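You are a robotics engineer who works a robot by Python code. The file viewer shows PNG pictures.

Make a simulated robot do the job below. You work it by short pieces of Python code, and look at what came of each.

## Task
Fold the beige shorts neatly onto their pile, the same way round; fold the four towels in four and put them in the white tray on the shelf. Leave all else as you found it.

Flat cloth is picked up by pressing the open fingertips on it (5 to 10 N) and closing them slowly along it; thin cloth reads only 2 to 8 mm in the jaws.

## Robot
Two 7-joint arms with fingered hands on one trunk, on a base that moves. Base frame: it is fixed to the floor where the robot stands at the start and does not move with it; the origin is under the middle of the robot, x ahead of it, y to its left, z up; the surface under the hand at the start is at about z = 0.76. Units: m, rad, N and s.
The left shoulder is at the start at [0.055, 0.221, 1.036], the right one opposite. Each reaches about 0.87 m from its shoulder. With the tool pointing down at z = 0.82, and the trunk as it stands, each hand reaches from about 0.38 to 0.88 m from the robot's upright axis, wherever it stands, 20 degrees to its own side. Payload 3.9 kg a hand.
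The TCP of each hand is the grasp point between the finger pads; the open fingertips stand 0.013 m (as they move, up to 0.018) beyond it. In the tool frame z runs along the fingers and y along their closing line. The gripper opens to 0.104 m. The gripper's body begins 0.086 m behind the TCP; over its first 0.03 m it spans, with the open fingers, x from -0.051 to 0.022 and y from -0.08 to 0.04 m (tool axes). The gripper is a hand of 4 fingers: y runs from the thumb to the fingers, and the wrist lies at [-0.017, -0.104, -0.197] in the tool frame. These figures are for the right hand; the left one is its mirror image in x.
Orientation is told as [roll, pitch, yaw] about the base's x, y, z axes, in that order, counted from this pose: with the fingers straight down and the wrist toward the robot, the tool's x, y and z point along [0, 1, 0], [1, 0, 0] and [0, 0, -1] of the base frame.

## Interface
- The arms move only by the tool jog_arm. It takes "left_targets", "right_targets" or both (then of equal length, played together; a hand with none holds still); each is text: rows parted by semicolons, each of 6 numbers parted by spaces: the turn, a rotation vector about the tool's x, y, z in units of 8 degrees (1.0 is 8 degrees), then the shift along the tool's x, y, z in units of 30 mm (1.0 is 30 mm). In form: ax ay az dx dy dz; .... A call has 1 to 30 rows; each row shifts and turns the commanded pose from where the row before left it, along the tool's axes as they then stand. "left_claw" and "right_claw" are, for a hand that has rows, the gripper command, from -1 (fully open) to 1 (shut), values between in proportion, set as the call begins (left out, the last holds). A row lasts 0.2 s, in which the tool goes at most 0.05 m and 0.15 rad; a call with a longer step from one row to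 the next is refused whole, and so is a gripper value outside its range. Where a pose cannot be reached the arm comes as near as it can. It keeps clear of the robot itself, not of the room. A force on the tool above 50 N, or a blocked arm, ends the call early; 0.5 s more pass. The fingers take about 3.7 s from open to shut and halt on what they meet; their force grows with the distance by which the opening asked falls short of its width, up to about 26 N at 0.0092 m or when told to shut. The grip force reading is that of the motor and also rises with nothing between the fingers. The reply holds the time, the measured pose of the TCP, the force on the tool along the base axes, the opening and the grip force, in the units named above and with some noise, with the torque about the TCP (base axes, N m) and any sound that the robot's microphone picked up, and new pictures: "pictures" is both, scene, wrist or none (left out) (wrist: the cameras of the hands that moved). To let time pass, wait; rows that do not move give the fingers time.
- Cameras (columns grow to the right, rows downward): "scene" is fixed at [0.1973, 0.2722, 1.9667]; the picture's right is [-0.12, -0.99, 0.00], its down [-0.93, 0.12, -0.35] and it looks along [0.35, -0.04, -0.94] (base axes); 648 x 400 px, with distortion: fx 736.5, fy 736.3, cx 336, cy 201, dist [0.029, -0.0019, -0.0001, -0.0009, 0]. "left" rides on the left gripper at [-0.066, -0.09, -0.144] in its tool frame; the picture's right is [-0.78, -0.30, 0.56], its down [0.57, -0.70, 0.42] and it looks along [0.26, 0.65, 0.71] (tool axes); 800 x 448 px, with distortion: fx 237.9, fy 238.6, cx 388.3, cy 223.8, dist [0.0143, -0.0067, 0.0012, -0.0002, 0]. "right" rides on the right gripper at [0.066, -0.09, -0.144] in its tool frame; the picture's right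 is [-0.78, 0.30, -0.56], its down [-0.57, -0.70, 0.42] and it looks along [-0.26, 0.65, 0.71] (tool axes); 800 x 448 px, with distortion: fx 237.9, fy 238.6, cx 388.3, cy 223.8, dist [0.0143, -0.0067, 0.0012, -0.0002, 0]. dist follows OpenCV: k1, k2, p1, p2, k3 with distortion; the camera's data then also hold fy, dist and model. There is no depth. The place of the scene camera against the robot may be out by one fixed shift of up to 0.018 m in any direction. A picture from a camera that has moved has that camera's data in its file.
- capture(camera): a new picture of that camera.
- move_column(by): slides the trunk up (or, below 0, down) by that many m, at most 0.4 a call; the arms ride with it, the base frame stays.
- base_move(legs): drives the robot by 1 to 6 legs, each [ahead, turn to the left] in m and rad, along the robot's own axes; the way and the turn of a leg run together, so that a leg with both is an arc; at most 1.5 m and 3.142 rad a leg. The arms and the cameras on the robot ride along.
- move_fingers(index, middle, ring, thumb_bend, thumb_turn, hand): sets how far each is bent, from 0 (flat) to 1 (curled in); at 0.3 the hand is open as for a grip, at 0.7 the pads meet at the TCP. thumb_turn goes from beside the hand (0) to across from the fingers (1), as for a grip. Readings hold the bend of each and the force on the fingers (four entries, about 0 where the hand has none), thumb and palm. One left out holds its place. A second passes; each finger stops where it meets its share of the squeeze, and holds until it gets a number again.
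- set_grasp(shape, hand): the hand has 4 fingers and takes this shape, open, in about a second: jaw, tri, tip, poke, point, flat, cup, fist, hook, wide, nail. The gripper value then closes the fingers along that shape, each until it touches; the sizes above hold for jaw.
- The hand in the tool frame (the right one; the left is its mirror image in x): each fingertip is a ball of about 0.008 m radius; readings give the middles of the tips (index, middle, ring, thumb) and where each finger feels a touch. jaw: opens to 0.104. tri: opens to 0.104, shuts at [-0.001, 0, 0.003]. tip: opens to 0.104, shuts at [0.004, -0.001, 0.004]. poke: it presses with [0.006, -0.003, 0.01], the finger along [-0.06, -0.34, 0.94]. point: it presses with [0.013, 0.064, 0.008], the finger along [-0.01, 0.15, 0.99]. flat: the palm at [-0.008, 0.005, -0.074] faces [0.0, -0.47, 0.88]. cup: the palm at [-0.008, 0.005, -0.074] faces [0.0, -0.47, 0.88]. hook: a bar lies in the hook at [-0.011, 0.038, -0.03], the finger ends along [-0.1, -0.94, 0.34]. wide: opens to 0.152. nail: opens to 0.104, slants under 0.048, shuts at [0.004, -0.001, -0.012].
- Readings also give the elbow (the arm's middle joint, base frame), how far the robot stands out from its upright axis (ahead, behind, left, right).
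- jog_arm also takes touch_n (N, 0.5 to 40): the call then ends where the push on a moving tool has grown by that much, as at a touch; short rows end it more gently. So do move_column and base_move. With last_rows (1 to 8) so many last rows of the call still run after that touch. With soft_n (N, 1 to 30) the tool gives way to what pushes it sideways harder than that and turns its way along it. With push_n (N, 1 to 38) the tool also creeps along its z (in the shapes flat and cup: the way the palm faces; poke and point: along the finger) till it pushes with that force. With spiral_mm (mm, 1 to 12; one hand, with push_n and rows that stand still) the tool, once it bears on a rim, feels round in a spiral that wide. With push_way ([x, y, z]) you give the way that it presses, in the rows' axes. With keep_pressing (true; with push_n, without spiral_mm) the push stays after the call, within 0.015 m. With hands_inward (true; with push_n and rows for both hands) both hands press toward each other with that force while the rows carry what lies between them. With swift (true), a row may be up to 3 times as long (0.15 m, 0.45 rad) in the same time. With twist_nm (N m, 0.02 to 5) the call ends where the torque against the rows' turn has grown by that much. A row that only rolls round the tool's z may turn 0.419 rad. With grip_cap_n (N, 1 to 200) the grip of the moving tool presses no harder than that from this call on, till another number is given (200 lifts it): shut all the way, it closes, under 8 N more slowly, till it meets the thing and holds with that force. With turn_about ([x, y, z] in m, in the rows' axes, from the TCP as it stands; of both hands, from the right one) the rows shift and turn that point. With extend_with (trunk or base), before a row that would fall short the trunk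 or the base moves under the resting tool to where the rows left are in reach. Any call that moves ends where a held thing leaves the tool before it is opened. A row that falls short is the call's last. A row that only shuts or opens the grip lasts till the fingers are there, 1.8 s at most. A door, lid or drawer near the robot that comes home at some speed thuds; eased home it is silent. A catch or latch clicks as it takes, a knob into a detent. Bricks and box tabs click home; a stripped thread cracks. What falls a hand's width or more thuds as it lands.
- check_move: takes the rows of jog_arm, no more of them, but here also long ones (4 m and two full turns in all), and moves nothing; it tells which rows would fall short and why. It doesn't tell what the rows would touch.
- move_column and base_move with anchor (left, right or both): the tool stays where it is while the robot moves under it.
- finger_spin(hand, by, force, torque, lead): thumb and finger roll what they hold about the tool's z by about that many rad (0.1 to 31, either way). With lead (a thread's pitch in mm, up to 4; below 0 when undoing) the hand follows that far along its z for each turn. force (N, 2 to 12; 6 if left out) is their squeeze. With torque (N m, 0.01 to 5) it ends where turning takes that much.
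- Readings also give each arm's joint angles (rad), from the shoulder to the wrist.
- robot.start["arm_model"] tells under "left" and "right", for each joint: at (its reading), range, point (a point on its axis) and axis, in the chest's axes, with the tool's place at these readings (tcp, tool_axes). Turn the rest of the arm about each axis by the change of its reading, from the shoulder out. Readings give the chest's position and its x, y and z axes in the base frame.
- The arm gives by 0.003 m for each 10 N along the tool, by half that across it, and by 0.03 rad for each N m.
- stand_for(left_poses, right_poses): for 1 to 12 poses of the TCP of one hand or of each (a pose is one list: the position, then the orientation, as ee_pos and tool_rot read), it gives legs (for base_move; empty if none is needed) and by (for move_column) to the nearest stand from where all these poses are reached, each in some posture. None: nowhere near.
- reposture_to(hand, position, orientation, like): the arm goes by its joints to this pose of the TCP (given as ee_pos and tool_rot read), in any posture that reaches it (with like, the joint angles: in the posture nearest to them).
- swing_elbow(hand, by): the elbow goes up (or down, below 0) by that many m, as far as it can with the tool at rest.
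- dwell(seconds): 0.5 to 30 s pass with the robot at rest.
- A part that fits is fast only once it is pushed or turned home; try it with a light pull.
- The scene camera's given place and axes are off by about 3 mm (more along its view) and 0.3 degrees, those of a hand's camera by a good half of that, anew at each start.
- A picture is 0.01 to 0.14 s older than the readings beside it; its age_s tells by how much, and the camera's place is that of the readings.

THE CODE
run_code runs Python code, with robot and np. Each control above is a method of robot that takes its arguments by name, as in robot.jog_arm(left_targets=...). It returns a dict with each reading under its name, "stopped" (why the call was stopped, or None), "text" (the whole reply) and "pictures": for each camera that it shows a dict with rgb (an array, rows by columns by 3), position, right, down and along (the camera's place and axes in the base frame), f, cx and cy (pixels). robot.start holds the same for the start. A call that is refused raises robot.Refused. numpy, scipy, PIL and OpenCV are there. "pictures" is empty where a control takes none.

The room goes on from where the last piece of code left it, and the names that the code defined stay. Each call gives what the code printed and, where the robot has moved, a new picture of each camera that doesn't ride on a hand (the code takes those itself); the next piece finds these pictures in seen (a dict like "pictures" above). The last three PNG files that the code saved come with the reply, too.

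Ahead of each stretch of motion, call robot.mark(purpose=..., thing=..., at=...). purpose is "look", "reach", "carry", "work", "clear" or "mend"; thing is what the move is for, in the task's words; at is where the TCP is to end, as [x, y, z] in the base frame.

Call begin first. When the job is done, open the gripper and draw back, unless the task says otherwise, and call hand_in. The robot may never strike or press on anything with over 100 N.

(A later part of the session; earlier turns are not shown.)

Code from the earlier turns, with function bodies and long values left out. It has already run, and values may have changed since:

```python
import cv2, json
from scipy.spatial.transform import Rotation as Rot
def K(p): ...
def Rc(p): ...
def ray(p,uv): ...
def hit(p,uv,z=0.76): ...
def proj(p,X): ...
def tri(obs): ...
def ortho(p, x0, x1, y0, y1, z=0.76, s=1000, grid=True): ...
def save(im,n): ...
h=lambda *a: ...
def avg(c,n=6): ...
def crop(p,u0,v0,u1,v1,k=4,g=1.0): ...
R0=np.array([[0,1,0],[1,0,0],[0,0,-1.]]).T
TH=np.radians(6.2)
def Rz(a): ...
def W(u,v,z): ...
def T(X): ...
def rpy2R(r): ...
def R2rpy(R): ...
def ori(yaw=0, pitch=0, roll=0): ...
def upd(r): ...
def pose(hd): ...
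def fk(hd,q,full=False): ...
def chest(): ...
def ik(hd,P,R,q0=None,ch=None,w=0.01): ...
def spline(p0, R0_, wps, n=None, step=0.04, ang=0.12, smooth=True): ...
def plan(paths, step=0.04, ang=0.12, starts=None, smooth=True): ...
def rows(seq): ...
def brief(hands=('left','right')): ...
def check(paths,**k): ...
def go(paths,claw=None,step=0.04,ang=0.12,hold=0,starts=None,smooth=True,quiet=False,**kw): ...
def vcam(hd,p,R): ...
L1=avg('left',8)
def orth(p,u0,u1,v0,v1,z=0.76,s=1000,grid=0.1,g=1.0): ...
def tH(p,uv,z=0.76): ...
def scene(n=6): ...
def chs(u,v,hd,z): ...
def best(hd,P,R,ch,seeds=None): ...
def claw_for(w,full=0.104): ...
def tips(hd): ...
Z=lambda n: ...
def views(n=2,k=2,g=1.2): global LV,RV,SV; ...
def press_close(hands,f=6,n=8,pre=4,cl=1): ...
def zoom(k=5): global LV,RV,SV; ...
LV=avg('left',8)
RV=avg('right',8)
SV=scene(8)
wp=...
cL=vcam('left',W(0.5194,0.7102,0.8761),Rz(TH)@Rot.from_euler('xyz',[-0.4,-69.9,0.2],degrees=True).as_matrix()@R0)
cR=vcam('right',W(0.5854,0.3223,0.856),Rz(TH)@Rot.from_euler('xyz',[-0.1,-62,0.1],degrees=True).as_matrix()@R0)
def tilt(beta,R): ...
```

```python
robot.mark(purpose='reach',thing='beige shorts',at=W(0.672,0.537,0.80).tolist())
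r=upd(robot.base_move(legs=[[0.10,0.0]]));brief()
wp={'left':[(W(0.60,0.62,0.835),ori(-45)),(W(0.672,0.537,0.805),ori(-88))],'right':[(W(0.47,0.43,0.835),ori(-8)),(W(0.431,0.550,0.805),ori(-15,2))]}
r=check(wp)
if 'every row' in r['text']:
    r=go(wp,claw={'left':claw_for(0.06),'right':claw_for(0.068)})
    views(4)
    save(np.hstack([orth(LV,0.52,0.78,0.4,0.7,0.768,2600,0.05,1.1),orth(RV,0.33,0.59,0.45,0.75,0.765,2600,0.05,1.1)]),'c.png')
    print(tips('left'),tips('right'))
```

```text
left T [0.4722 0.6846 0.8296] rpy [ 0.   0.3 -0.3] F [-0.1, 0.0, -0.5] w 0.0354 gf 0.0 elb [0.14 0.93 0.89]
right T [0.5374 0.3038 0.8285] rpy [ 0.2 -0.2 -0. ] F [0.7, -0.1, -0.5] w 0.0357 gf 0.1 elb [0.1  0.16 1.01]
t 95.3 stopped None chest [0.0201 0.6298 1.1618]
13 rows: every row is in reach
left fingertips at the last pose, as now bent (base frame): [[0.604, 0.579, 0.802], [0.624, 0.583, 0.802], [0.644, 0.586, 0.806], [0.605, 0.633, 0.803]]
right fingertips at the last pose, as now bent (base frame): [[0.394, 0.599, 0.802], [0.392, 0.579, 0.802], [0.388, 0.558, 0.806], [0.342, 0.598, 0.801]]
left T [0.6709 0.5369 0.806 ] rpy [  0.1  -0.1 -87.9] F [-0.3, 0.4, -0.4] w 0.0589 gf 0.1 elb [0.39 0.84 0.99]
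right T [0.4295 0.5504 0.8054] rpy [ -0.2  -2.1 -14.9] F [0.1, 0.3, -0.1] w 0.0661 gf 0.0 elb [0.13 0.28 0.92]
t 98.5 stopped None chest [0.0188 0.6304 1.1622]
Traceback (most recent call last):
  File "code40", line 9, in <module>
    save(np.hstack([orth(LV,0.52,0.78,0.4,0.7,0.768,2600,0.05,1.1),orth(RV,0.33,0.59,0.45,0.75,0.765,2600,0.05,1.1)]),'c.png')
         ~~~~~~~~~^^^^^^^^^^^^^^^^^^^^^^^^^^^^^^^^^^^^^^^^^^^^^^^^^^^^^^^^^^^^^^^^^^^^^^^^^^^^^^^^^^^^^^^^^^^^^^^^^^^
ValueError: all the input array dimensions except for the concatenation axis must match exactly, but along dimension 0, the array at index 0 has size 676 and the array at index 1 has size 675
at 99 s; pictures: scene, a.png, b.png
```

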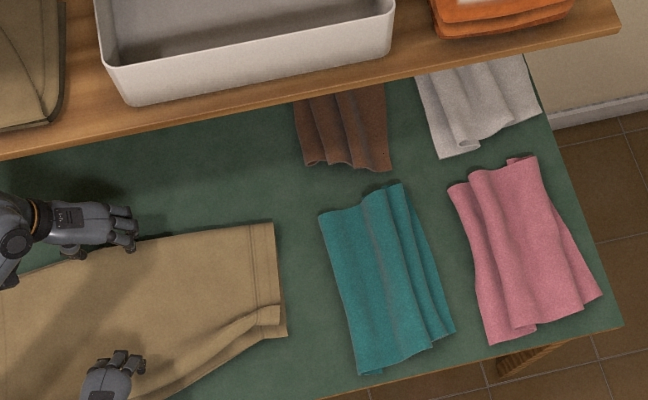

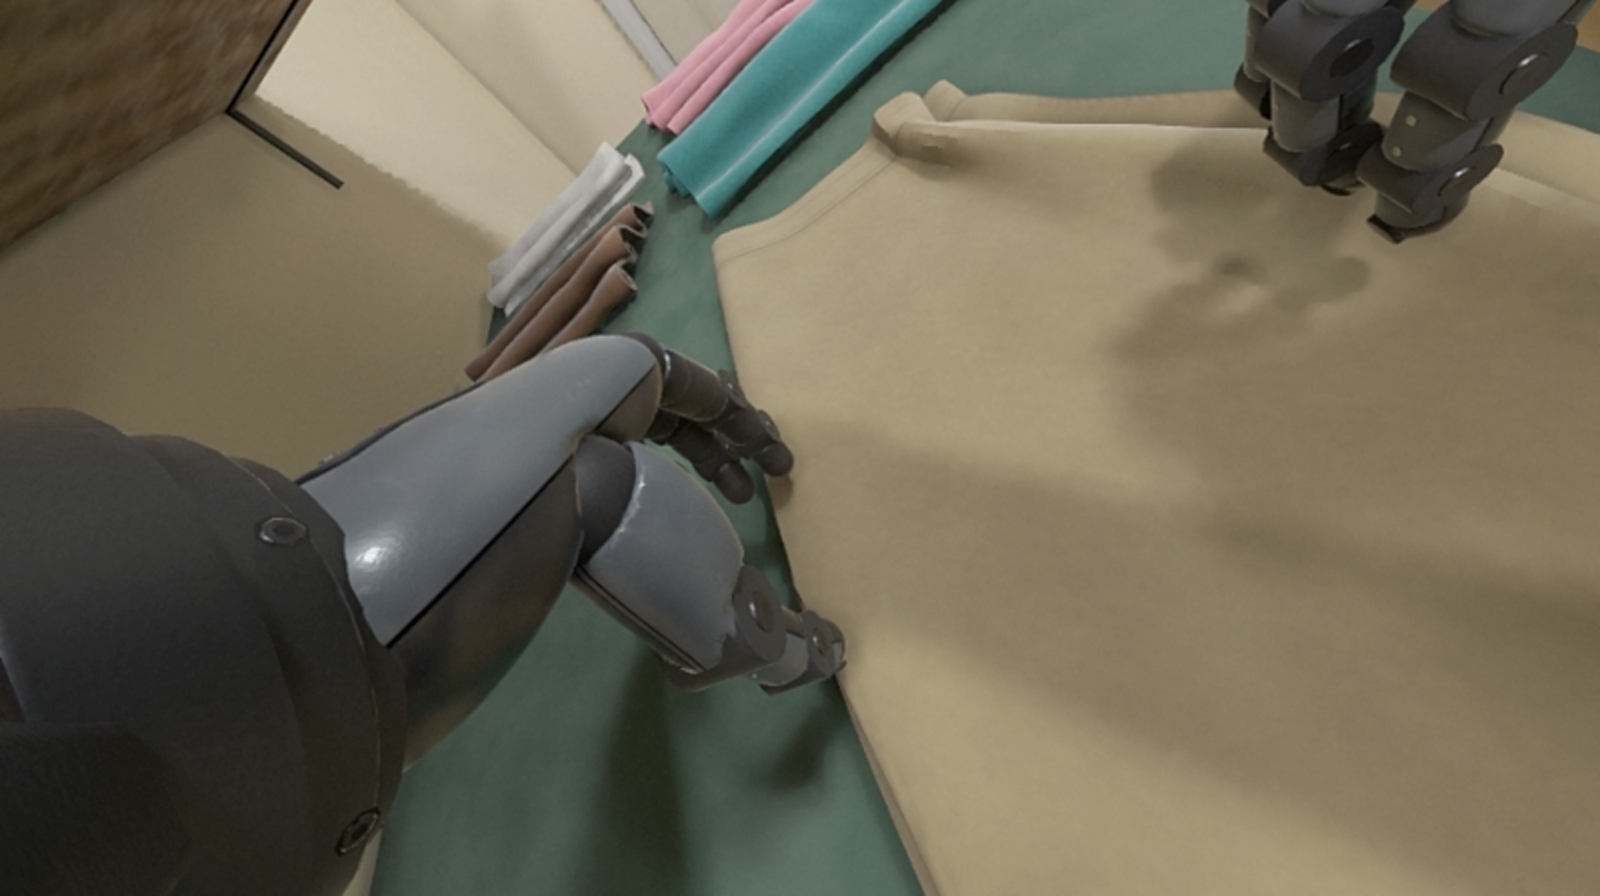

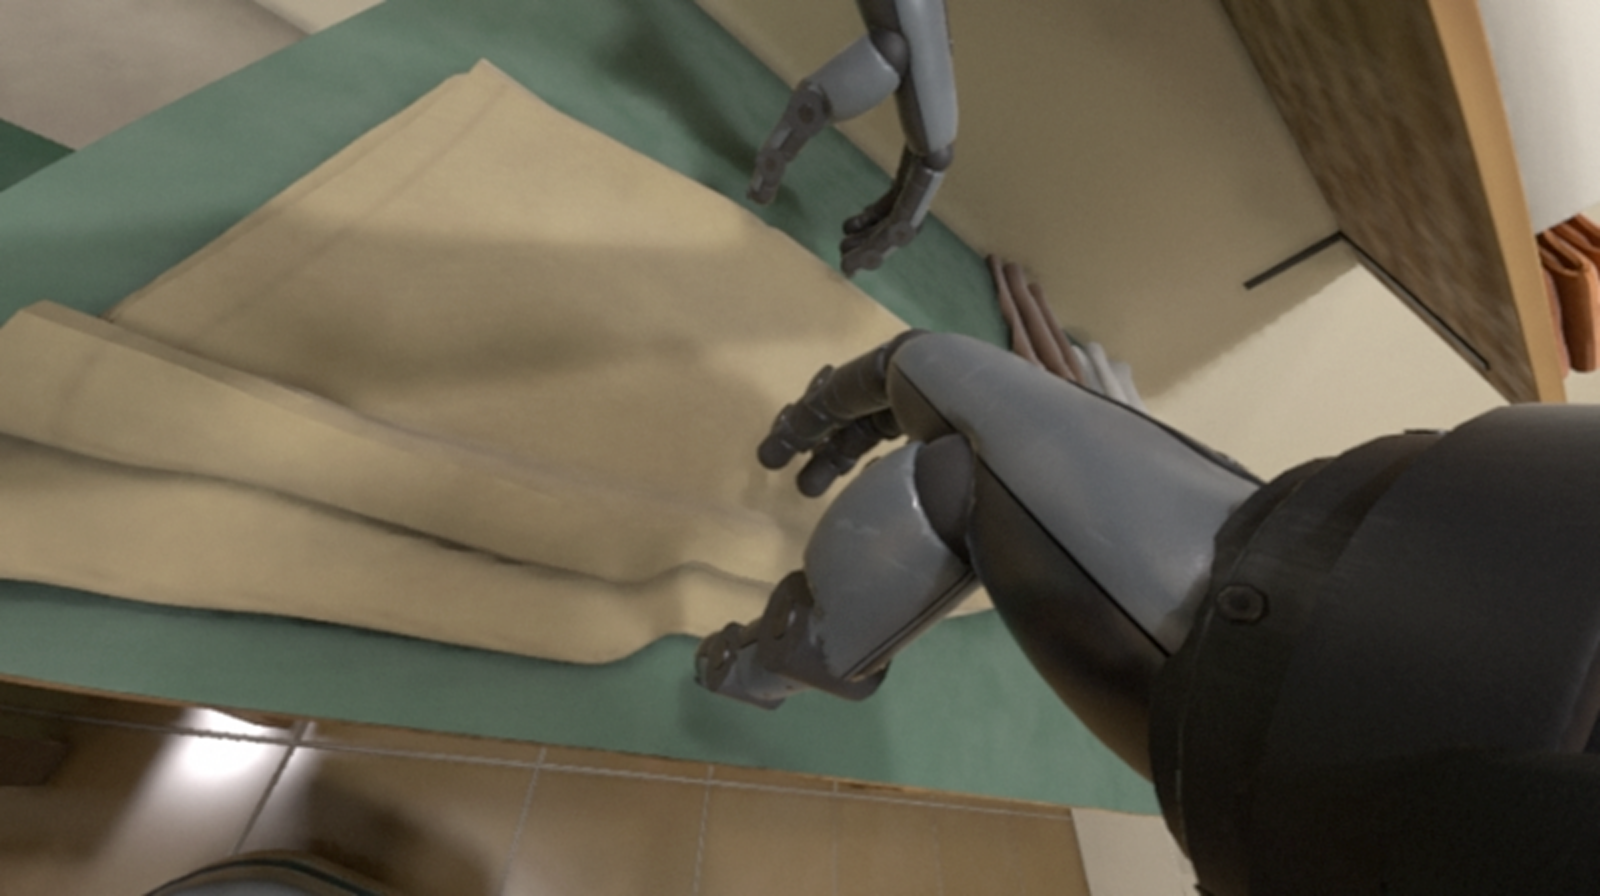

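```python
def hs(*ims):
    m=min(i.shape[0] for i in ims);return np.hstack([i[:m] for i in ims])
def marktips(im,hd,u1,v1,s):
    im=im.copy()
    for t in tips(hd): cv2.circle(im,(int((v1-t[1])*s),int((u1-t[0])*s)),int(0.008*s),(255,0,0),1)
    return im
save(hs(marktips(orth(LV,0.52,0.78,0.4,0.7,0.768,2600,0.05,1.1),'left',0.78,0.7,2600),marktips(orth(RV,0.33,0.59,0.45,0.75,0.765,2600,0.05,1.1),'right',0.59,0.75,2600)),'c.png')
print(tips('left'),tips('right'))
print('waist',tH(LV,h(714,240),0.768),'hem inner',tH(RV,h(484,58),0.765))
```

```text
[[0.6615 0.4998 0.8012]
 [0.6832 0.5005 0.8021]
 [0.7052 0.5    0.8063]
 [0.669  0.575  0.8029]] [[0.4719 0.5499 0.8032]
 [0.4671 0.5294 0.803 ]
 [0.4613 0.508  0.8071]
 [0.3885 0.5609 0.8008]]
waist [0.6626 0.2296 0.768 ] hem inner [0.6774 0.7398 0.765 ]
at 99 s; pictures: c.png
```

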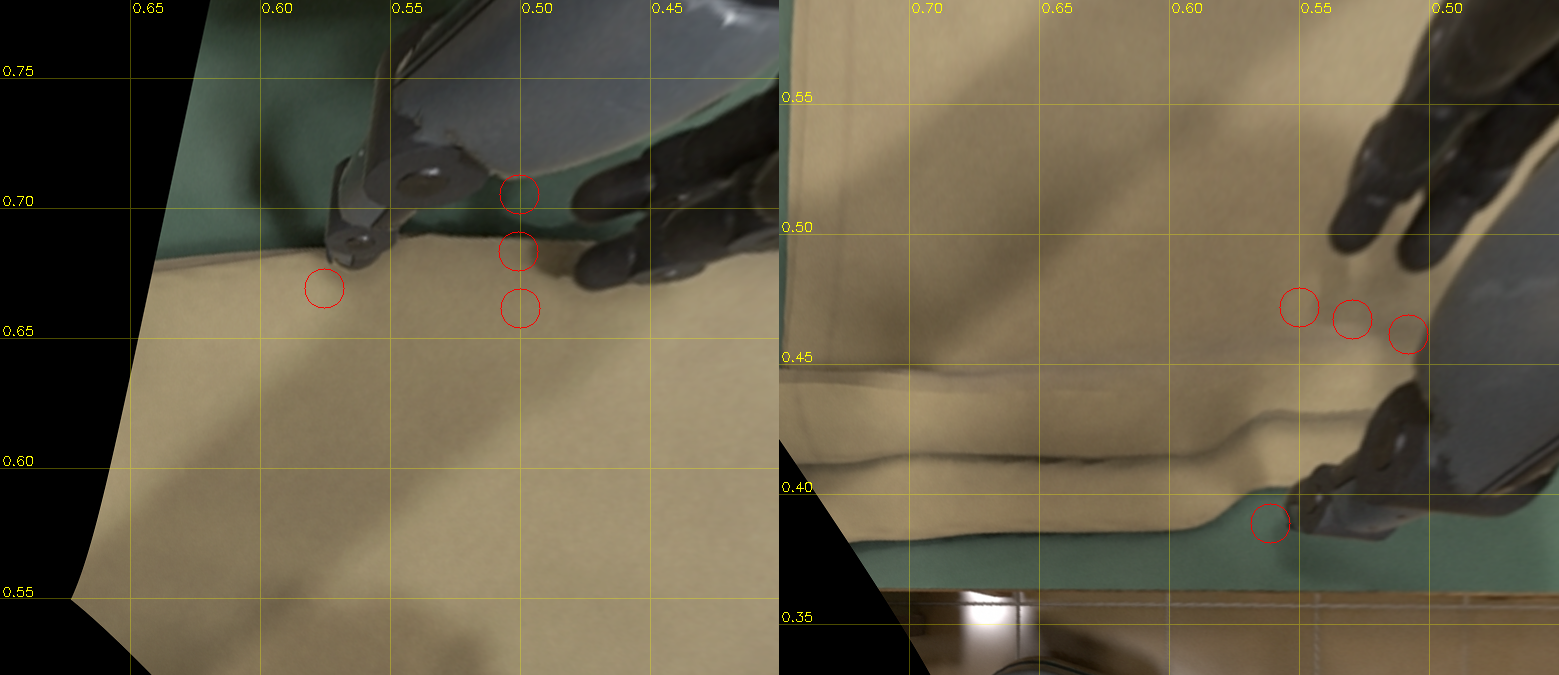

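```python
robot.mark(purpose='reach',thing='beige shorts',at=W(0.669,0.537,0.776).tolist())
r=go({'left':[(W(0.669,0.537,0.782),ori(-88))],'right':[(W(0.436,0.549,0.779),ori(-13,4))]},step=0.012,claw={'left':claw_for(0.066),'right':claw_for(0.08)},hold=1)
r=press_close(['left','right'],f=7,n=6,pre=5)
zoom()
save(np.hstack([crop(LV,500,0,800,200,3,1.2),crop(RV,300,0,600,200,3,1.2)]),'c.png')
```

```text
left T [0.669  0.5379 0.7819] rpy [  0.1  -0.1 -88.4] F [-0.6, 0.4, 0.3] w 0.0661 gf 0.1 elb [0.39 0.84 0.98]
right T [0.4365 0.5498 0.7791] rpy [  0.1  -3.9 -13.2] F [0.1, 0.2, 0.2] w 0.0792 gf 0.0 elb [0.13 0.27 0.92]
t 99.6 stopped None chest [0.0192 0.6302 1.1622]
left T [0.6682 0.5371 0.7733] rpy [  0.2  -0.3 -88.3] F [-0.7, 1.2, 4.1] w 0.0658 gf 0.1 elb [0.39 0.83 0.98]
right T [0.4369 0.5491 0.7727] rpy [  0.2  -3.6 -13.2] F [1.1, -1.0, 8.8] w 0.08 gf 0.1 elb [0.12 0.28 0.92]
t 101.1 stopped None chest [0.0177 0.6306 1.1623]
left T [0.6679 0.5357 0.7738] rpy [  0.3  -0.5 -88.3] F [-2.2, -0.2, 7.4] w 0.0145 gf 26.4 elb [0.39 0.83 0.98]
right T [0.4374 0.5491 0.7729] rpy [  0.2  -4.6 -13.3] F [1.1, -0.4, 7.5] w 0.0006 gf 25.9 elb [0.12 0.28 0.92]
t 106.7 stopped None chest [0.0169 0.6304 1.1624]
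left [[0.659, 0.515, 0.771], [0.679, 0.518, 0.77], [0.699, 0.521, 0.773], [0.667, 0.53, 0.778]]
right [[0.455, 0.553, 0.77], [0.446, 0.535, 0.769], [0.436, 0.518, 0.772], [0.434, 0.55, 0.77]]
at 107 s; pictures: scene, a.png, b.png, c.png
```

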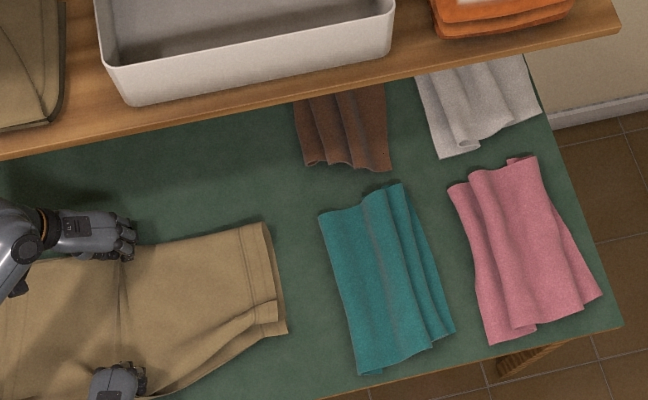

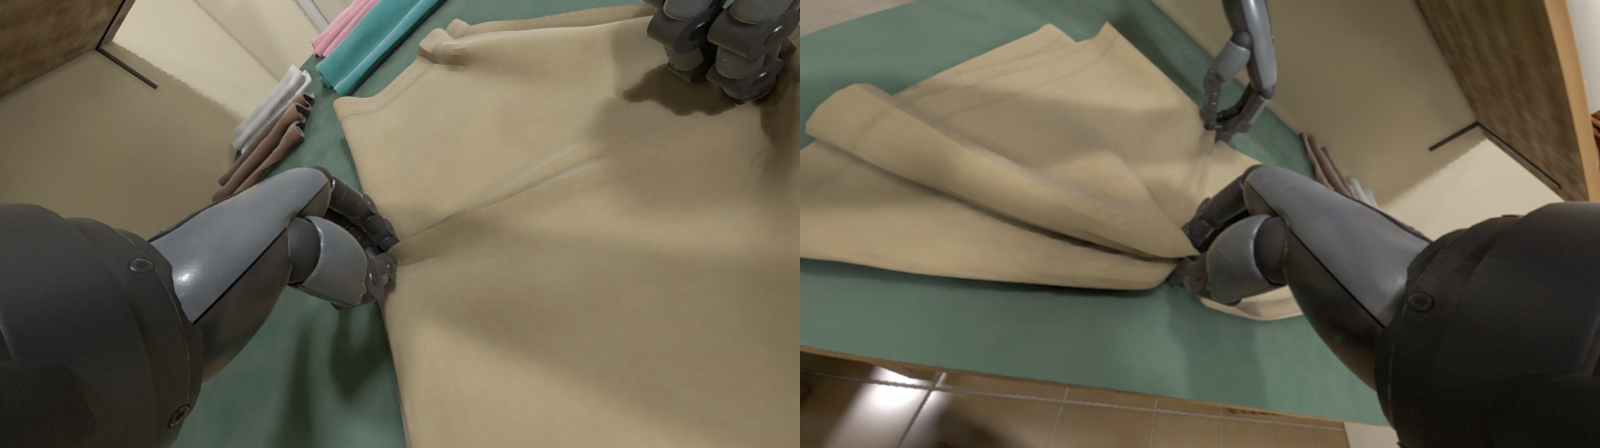

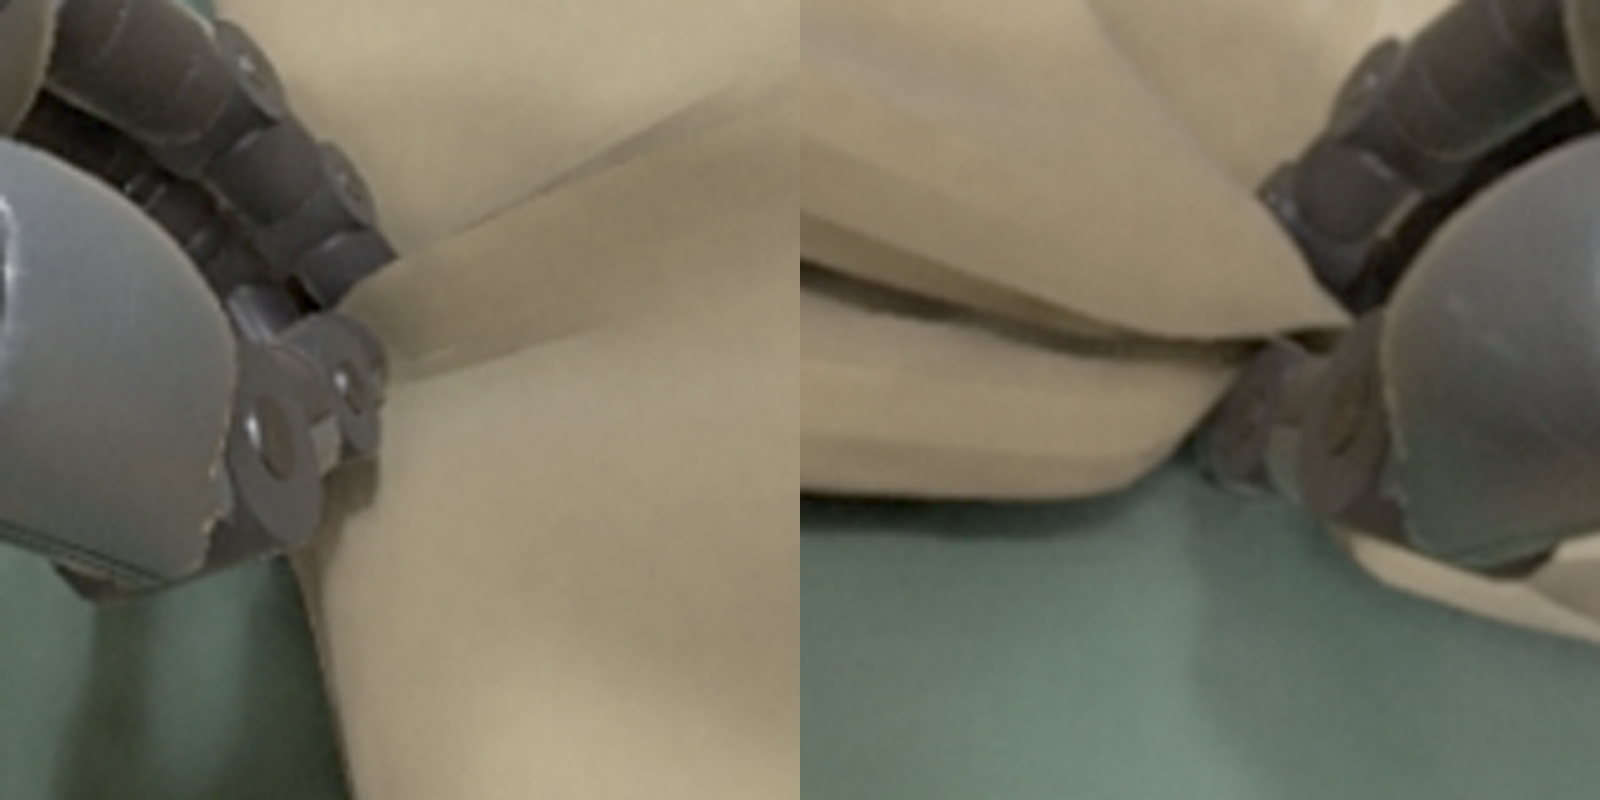

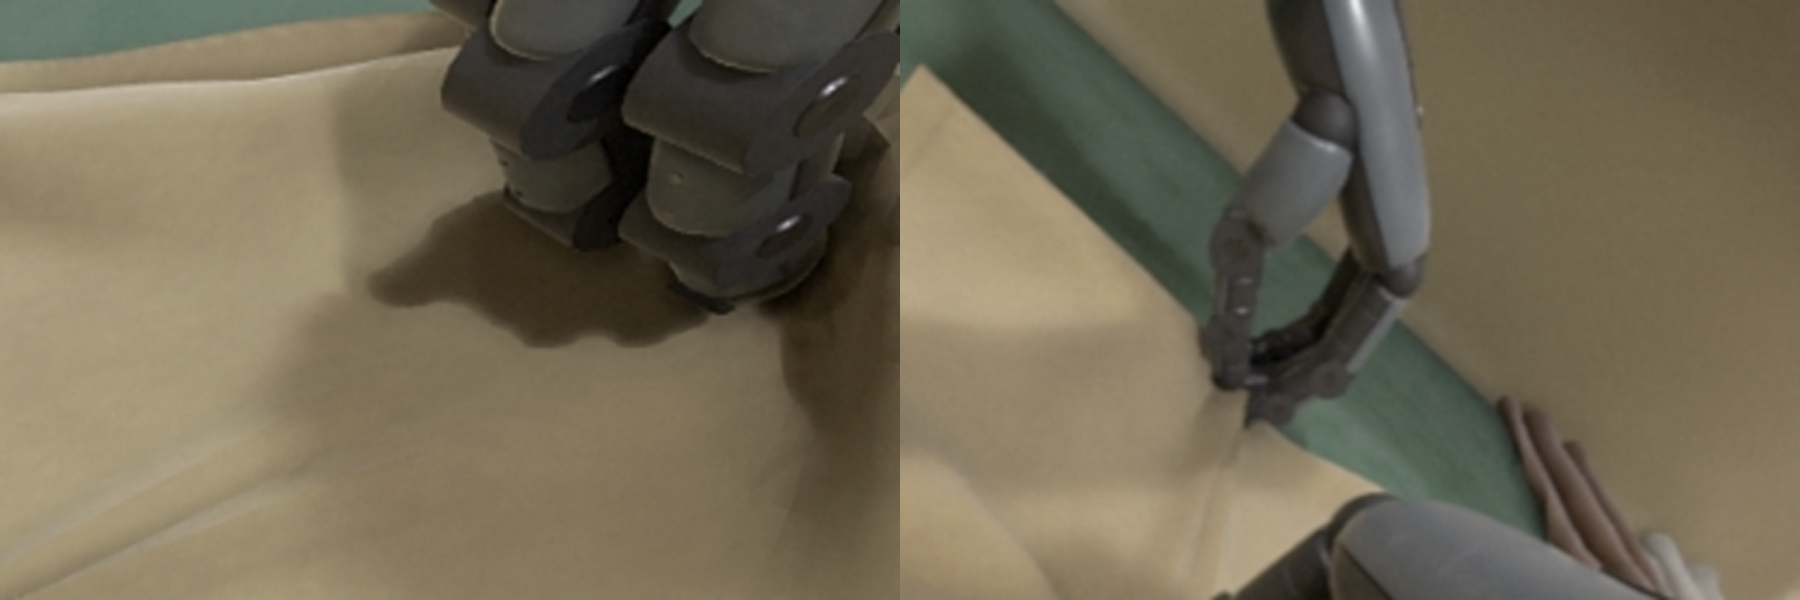

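```python
robot.mark(purpose='carry',thing='beige shorts',at=W(0.655,0.535,0.85).tolist())
r=go({'left':[(W(0.667,0.535,0.80),ori(-88)),(W(0.658,0.535,0.85),ori(-88))],'right':[(W(0.436,0.549,0.80),ori(-13,4)),(W(0.428,0.548,0.85),ori(-13,4))]},step=0.015)
views(3)
```

```text
left T [0.6589 0.5362 0.8444] rpy [ -0.4   0.6 -88. ] F [-2.4, 0.0, -1.0] w 0.0104 gf 26.0 elb [0.39 0.85 0.99]
right T [0.4294 0.547  0.8458] rpy [  0.1  -3.3 -13. ] F [2.9, -0.1, -1.6] w 0.0006 gf 26.2 elb [0.14 0.28 0.92]
t 108.4 stopped None chest [0.0189 0.6301 1.1619]
at 109 s; pictures: scene, a.png, b.png
```

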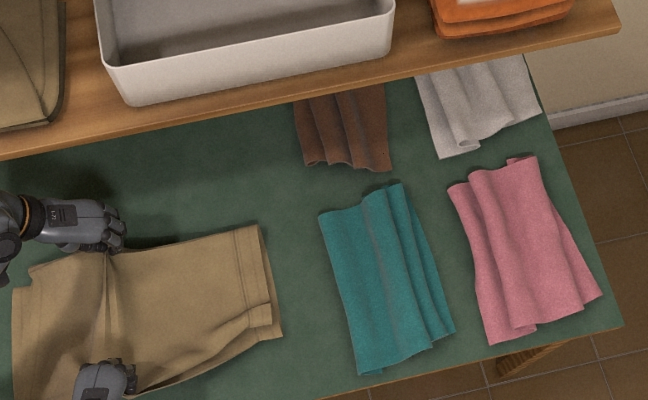

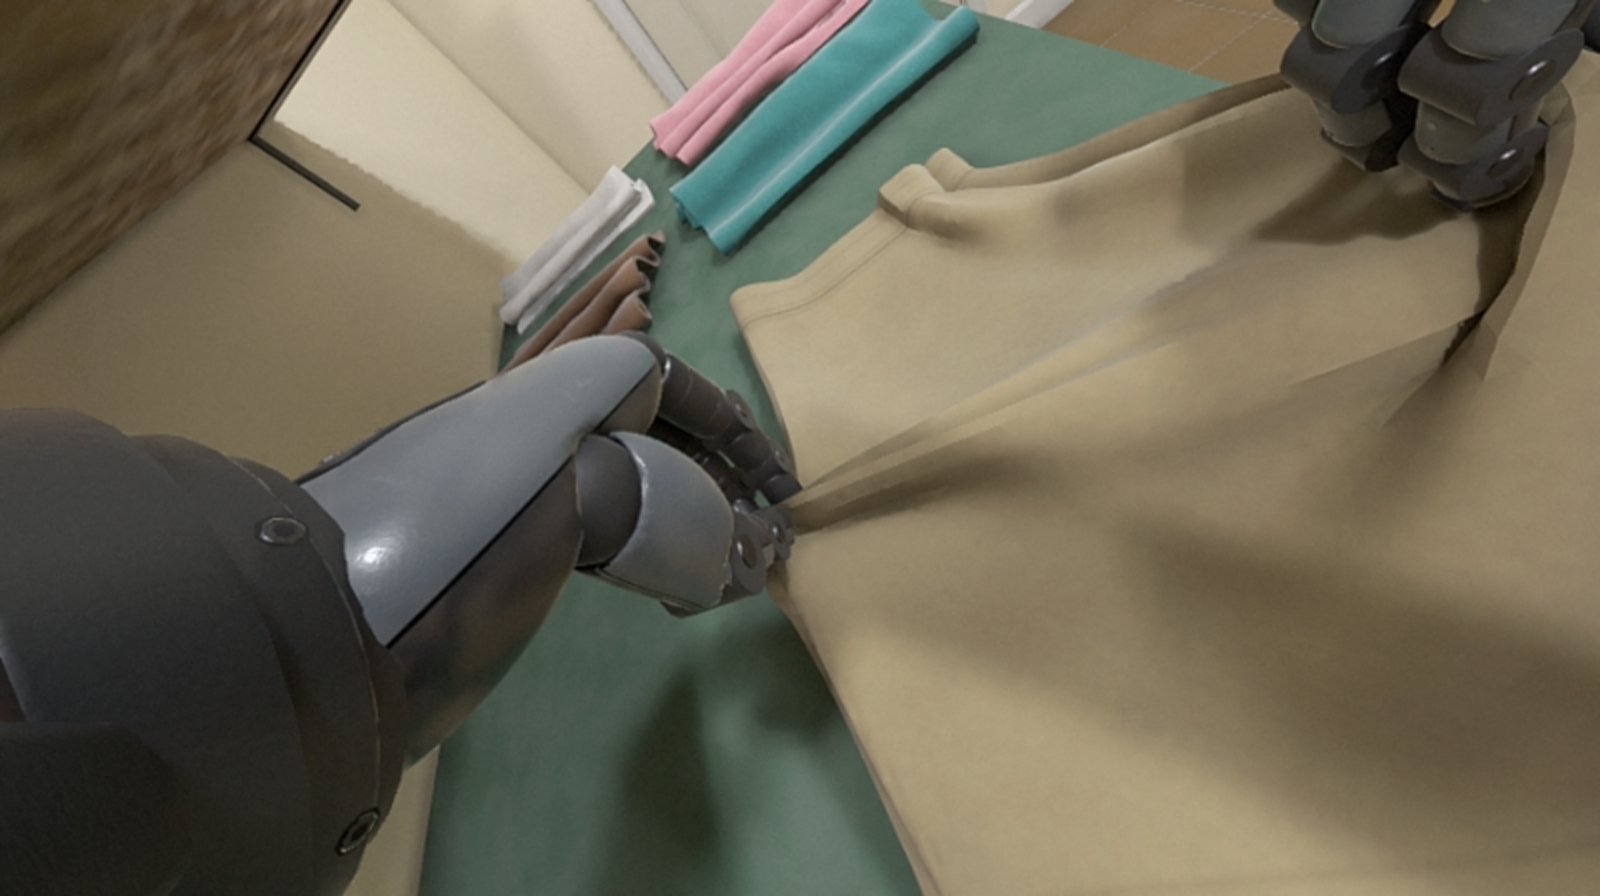

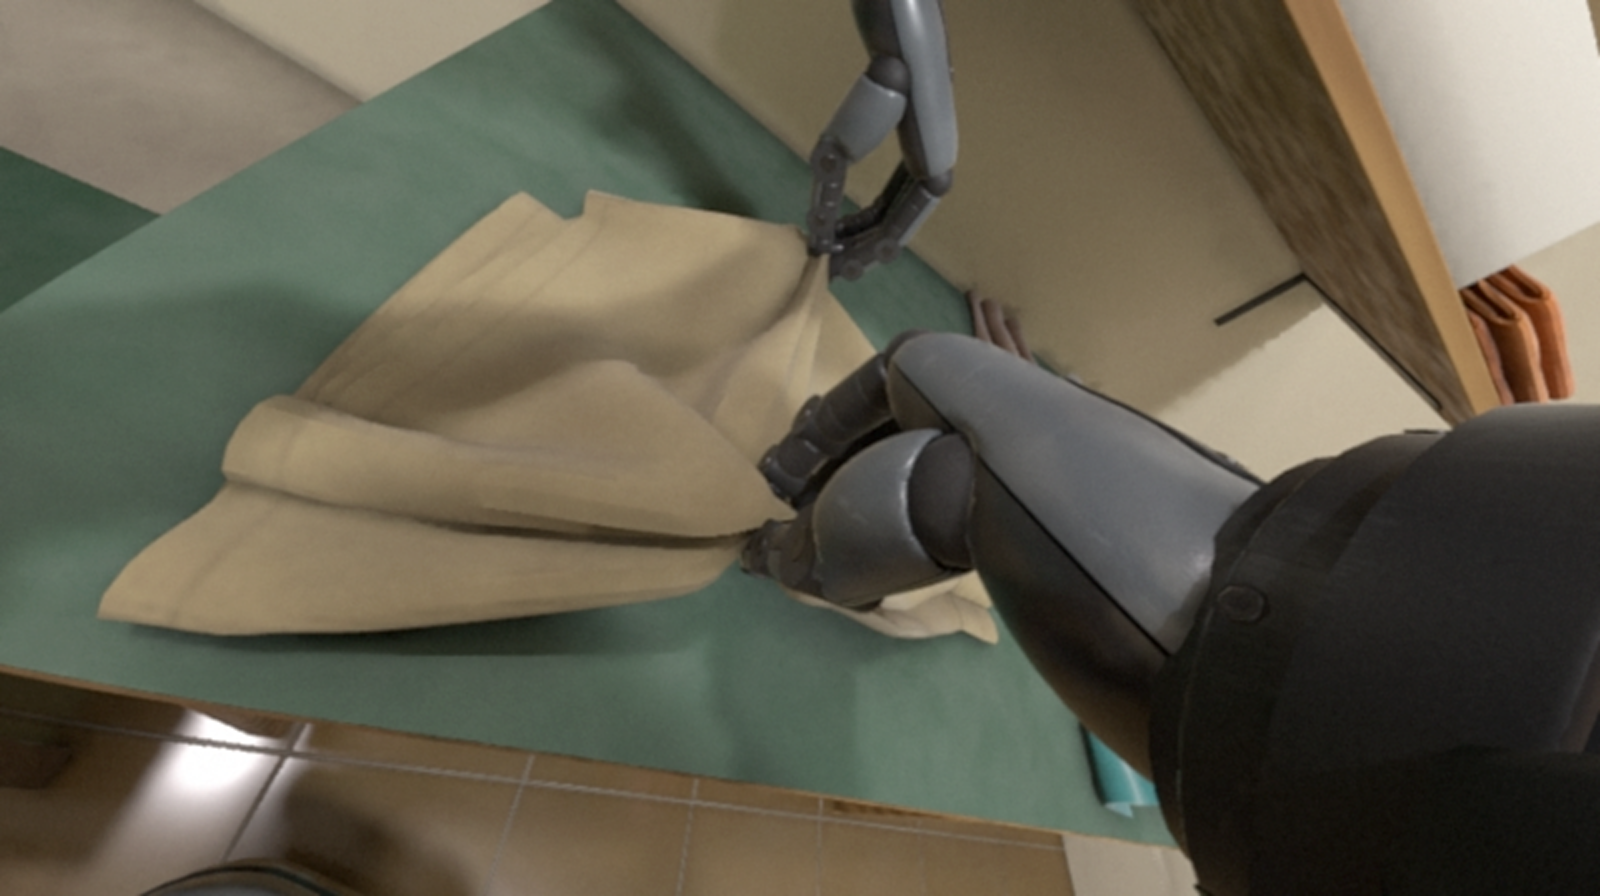

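```python
wp={'left':[(W(0.625,0.545,0.89),ori(-85))],'right':[(W(0.404,0.548,0.895),ori(-13,2))]}
r=check(wp,step=0.02)
robot.mark(purpose='carry',thing='beige shorts',at=W(0.625,0.545,1.14).tolist())
r=go(wp,step=0.02)
r=upd(robot.move_column(by=0.25));brief()
views(3)
```

```text
3 rows: every row is in reach
left fingertips at the last pose, as now bent (base frame): [[0.559, 0.589, 0.887], [0.577, 0.596, 0.887], [0.596, 0.602, 0.891], [0.564, 0.603, 0.893]]
right fingertips at the last pose, as now bent (base frame): [[0.359, 0.595, 0.891], [0.352, 0.577, 0.891], [0.345, 0.558, 0.894], [0.339, 0.589, 0.892]]
left T [0.6254 0.545  0.8911] rpy [  0.4   0.  -84.8] F [-0.7, 0.0, -1.2] w 0.0104 gf 26.0 elb [0.38 0.87 0.98]
right T [0.4029 0.5487 0.8949] rpy [ -0.1  -2.2 -12.9] F [1.2, 0.2, -1.4] w 0.0006 gf 25.9 elb [0.15 0.29 0.92]
t 109.7 stopped None chest [0.0186 0.6303 1.1619]
left T [0.6263 0.5449 1.1396] rpy [  0.2   0.1 -84.9] F [-1.0, 0.3, -1.6] w 0.0104 gf 25.7 elb [0.38 0.87 1.23]
right T [0.404  0.548  1.1436] rpy [ -0.2  -2.1 -13. ] F [1.3, 0.2, -1.6] w 0.0006 gf 26.0 elb [0.15 0.28 1.17]
t 113.4 stopped None chest [0.0199 0.6301 1.4116]
at 114 s; pictures: scene, a.png, b.png
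```

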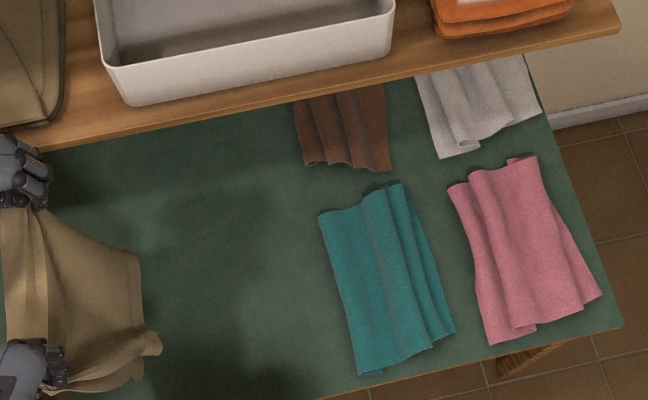

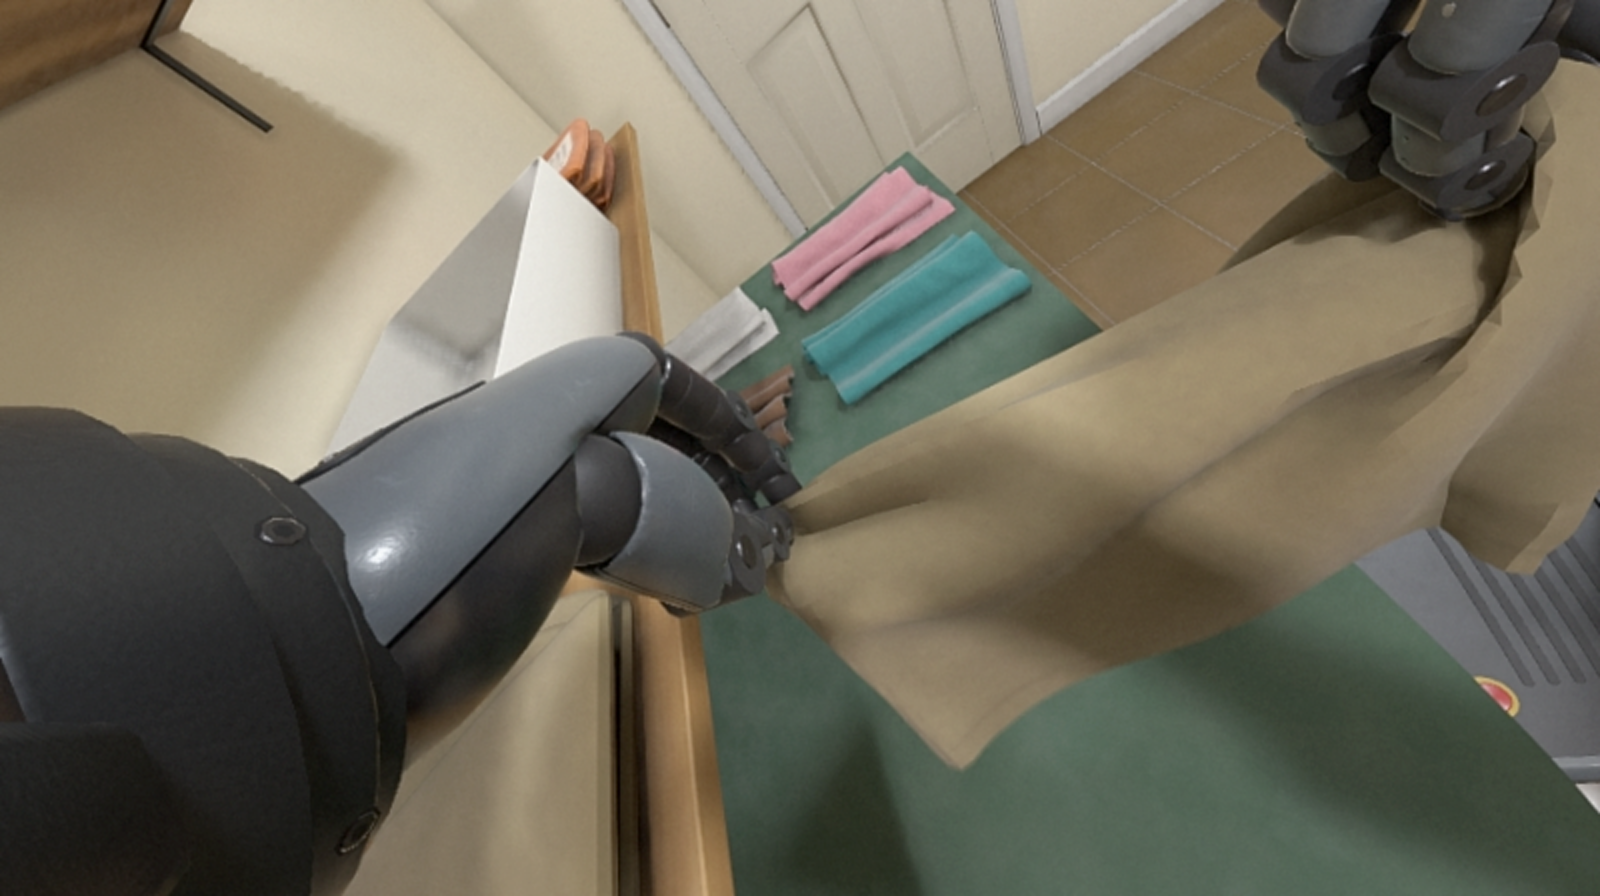

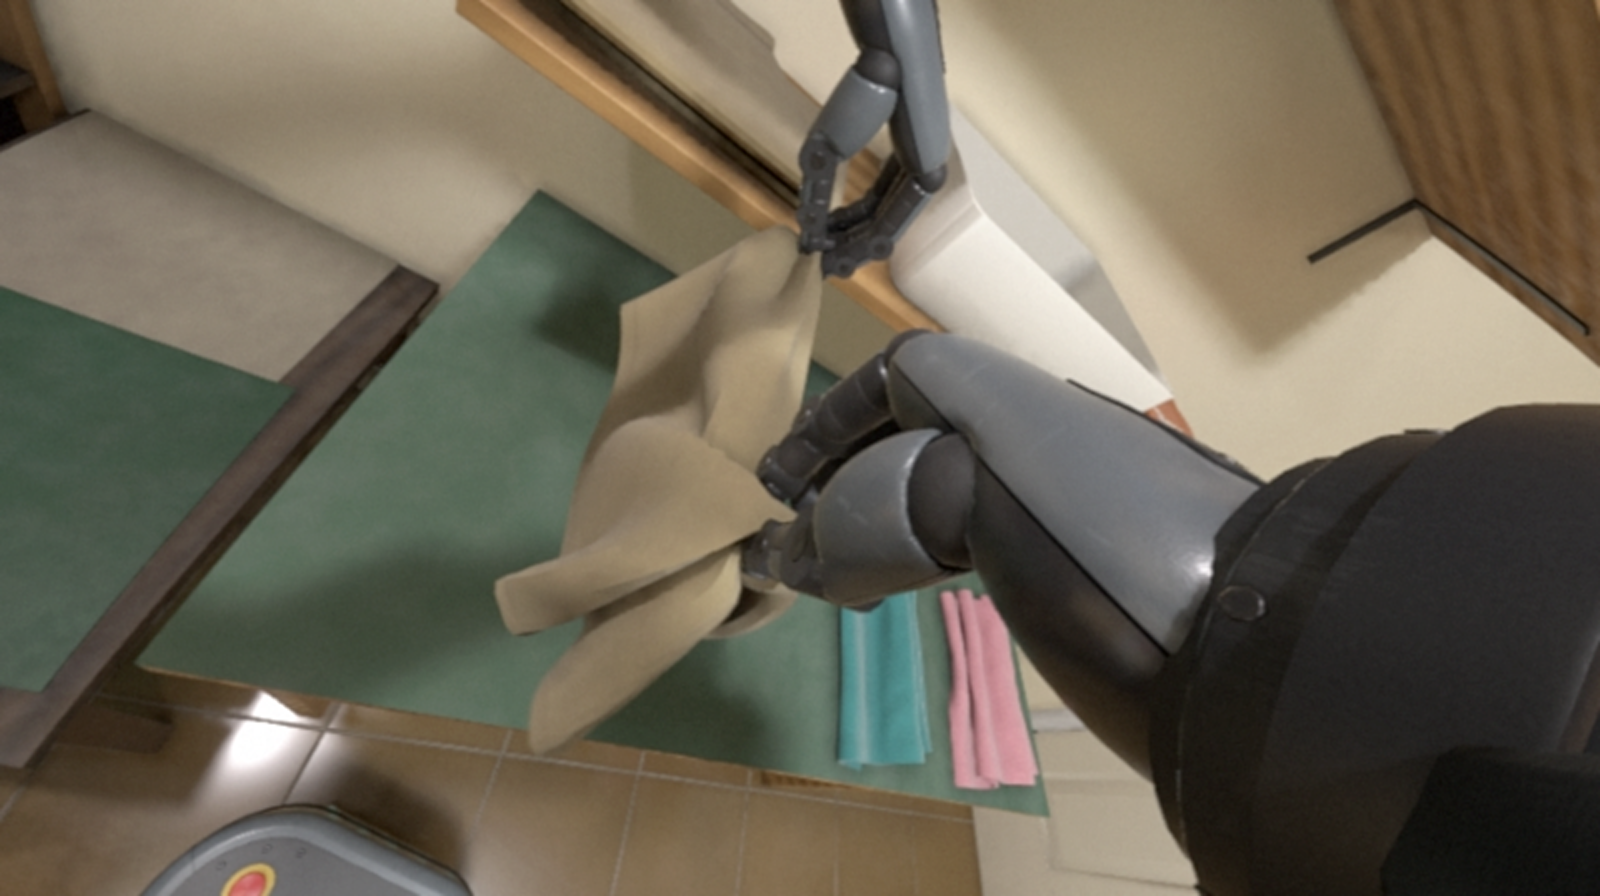

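```python
robot.mark(purpose='carry',thing='beige shorts',at=W(0.745,0.765,1.16).tolist())
r=upd(robot.base_move(legs=[[0.0,0.31]]));brief()
pl,_=pose('left');pr,_=pose('right');pl=T(pl);pr=T(pr)
c0=(pl+pr)/2;d=pl-pr;a0=np.degrees(np.arctan2(d[1],d[0]));sep=np.linalg.norm(d[:2]);print(c0,a0,sep)
def yawof(hd): return Rot.from_matrix(Rz(-TH)@pose(hd)[1]@R0.T).as_euler('xyz',degrees=True)[2]
yl,yr=yawof('left'),yawof('right')
wl=[];wr=[]
for s,u,z,b in [(0.25,0.515,1.17,0),(0.5,0.53,1.22,8),(0.75,0.56,1.28,25),(0.95,0.60,1.35,52),(1.0,0.645,1.405,80)]:
    a=np.radians(a0+(90-a0)*s);c=np.array([u,c0[1]+(0.655-c0[1])*s,z]);e=np.array([np.cos(a),np.sin(a),0])*sep/2
    wl.append((W(*(c+e)),tilt(b,ori(yl+(0-yl)*s))));wr.append((W(*(c-e+[0,0,0.006])),tilt(b*1.05,ori(yr+(58-yr)*s))))
wp={'left':wl,'right':wr}
r=check(wp,step=0.03,ang=0.11)
```

```text
left T [0.6229 0.738  1.1402] rpy [  0.2   0.1 -66.8] F [-1.4, 0.0, -1.4] w 0.0104 gf 25.6 elb [0.29 0.98 1.23]
right T [0.4102 0.6719 1.1443] rpy [-0.1 -2.2  5.1] F [0.8, 0.0, -1.2] w 0.0006 gf 25.4 elb [0.25 0.34 1.17]
t 116.4 stopped None chest [0.0192 0.6306 1.4119]
[0.5165 0.705  1.1423] 17.26881975395927 0.2227244485906295
19 rows: every row is in reach
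left fingertips at the last pose, as now bent (base frame): [[0.566, 0.824, 1.423], [0.563, 0.843, 1.42], [0.557, 0.862, 1.418], [0.557, 0.831, 1.412]]
right fingertips at the last pose, as now bent (base frame): [[0.584, 0.627, 1.412], [0.588, 0.616, 1.427], [0.587, 0.601, 1.44], [0.585, 0.608, 1.41]]
at 117 s; pictures: scene
```

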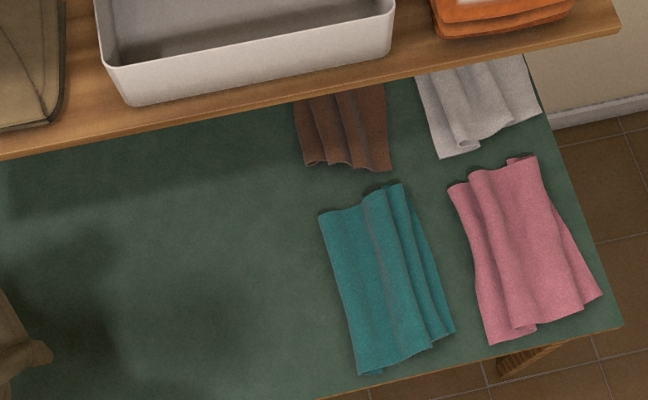

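```python
r=go(wp,step=0.025,ang=0.09)
views(3)
save(crop(SV,0,0,200,300,3,1.2),'c.png')
```

```text
left T [0.6453 0.766  1.4046] rpy [ -0.3 -80.    0.1] F [0.4, -1.1, -1.6] w 0.0101 gf 26.4 elb [0.18 0.91 1.14]
right T [0.6453 0.544  1.4121] rpy [-82.9 -31.8  86.4] F [-2.5, 0.5, -1.8] w 0.0009 gf 25.8 elb [0.22 0.26 1.19]
t 125.1 stopped None chest [0.0197 0.6304 1.4116]
at 126 s; pictures: scene, a.png, b.png, c.png
```

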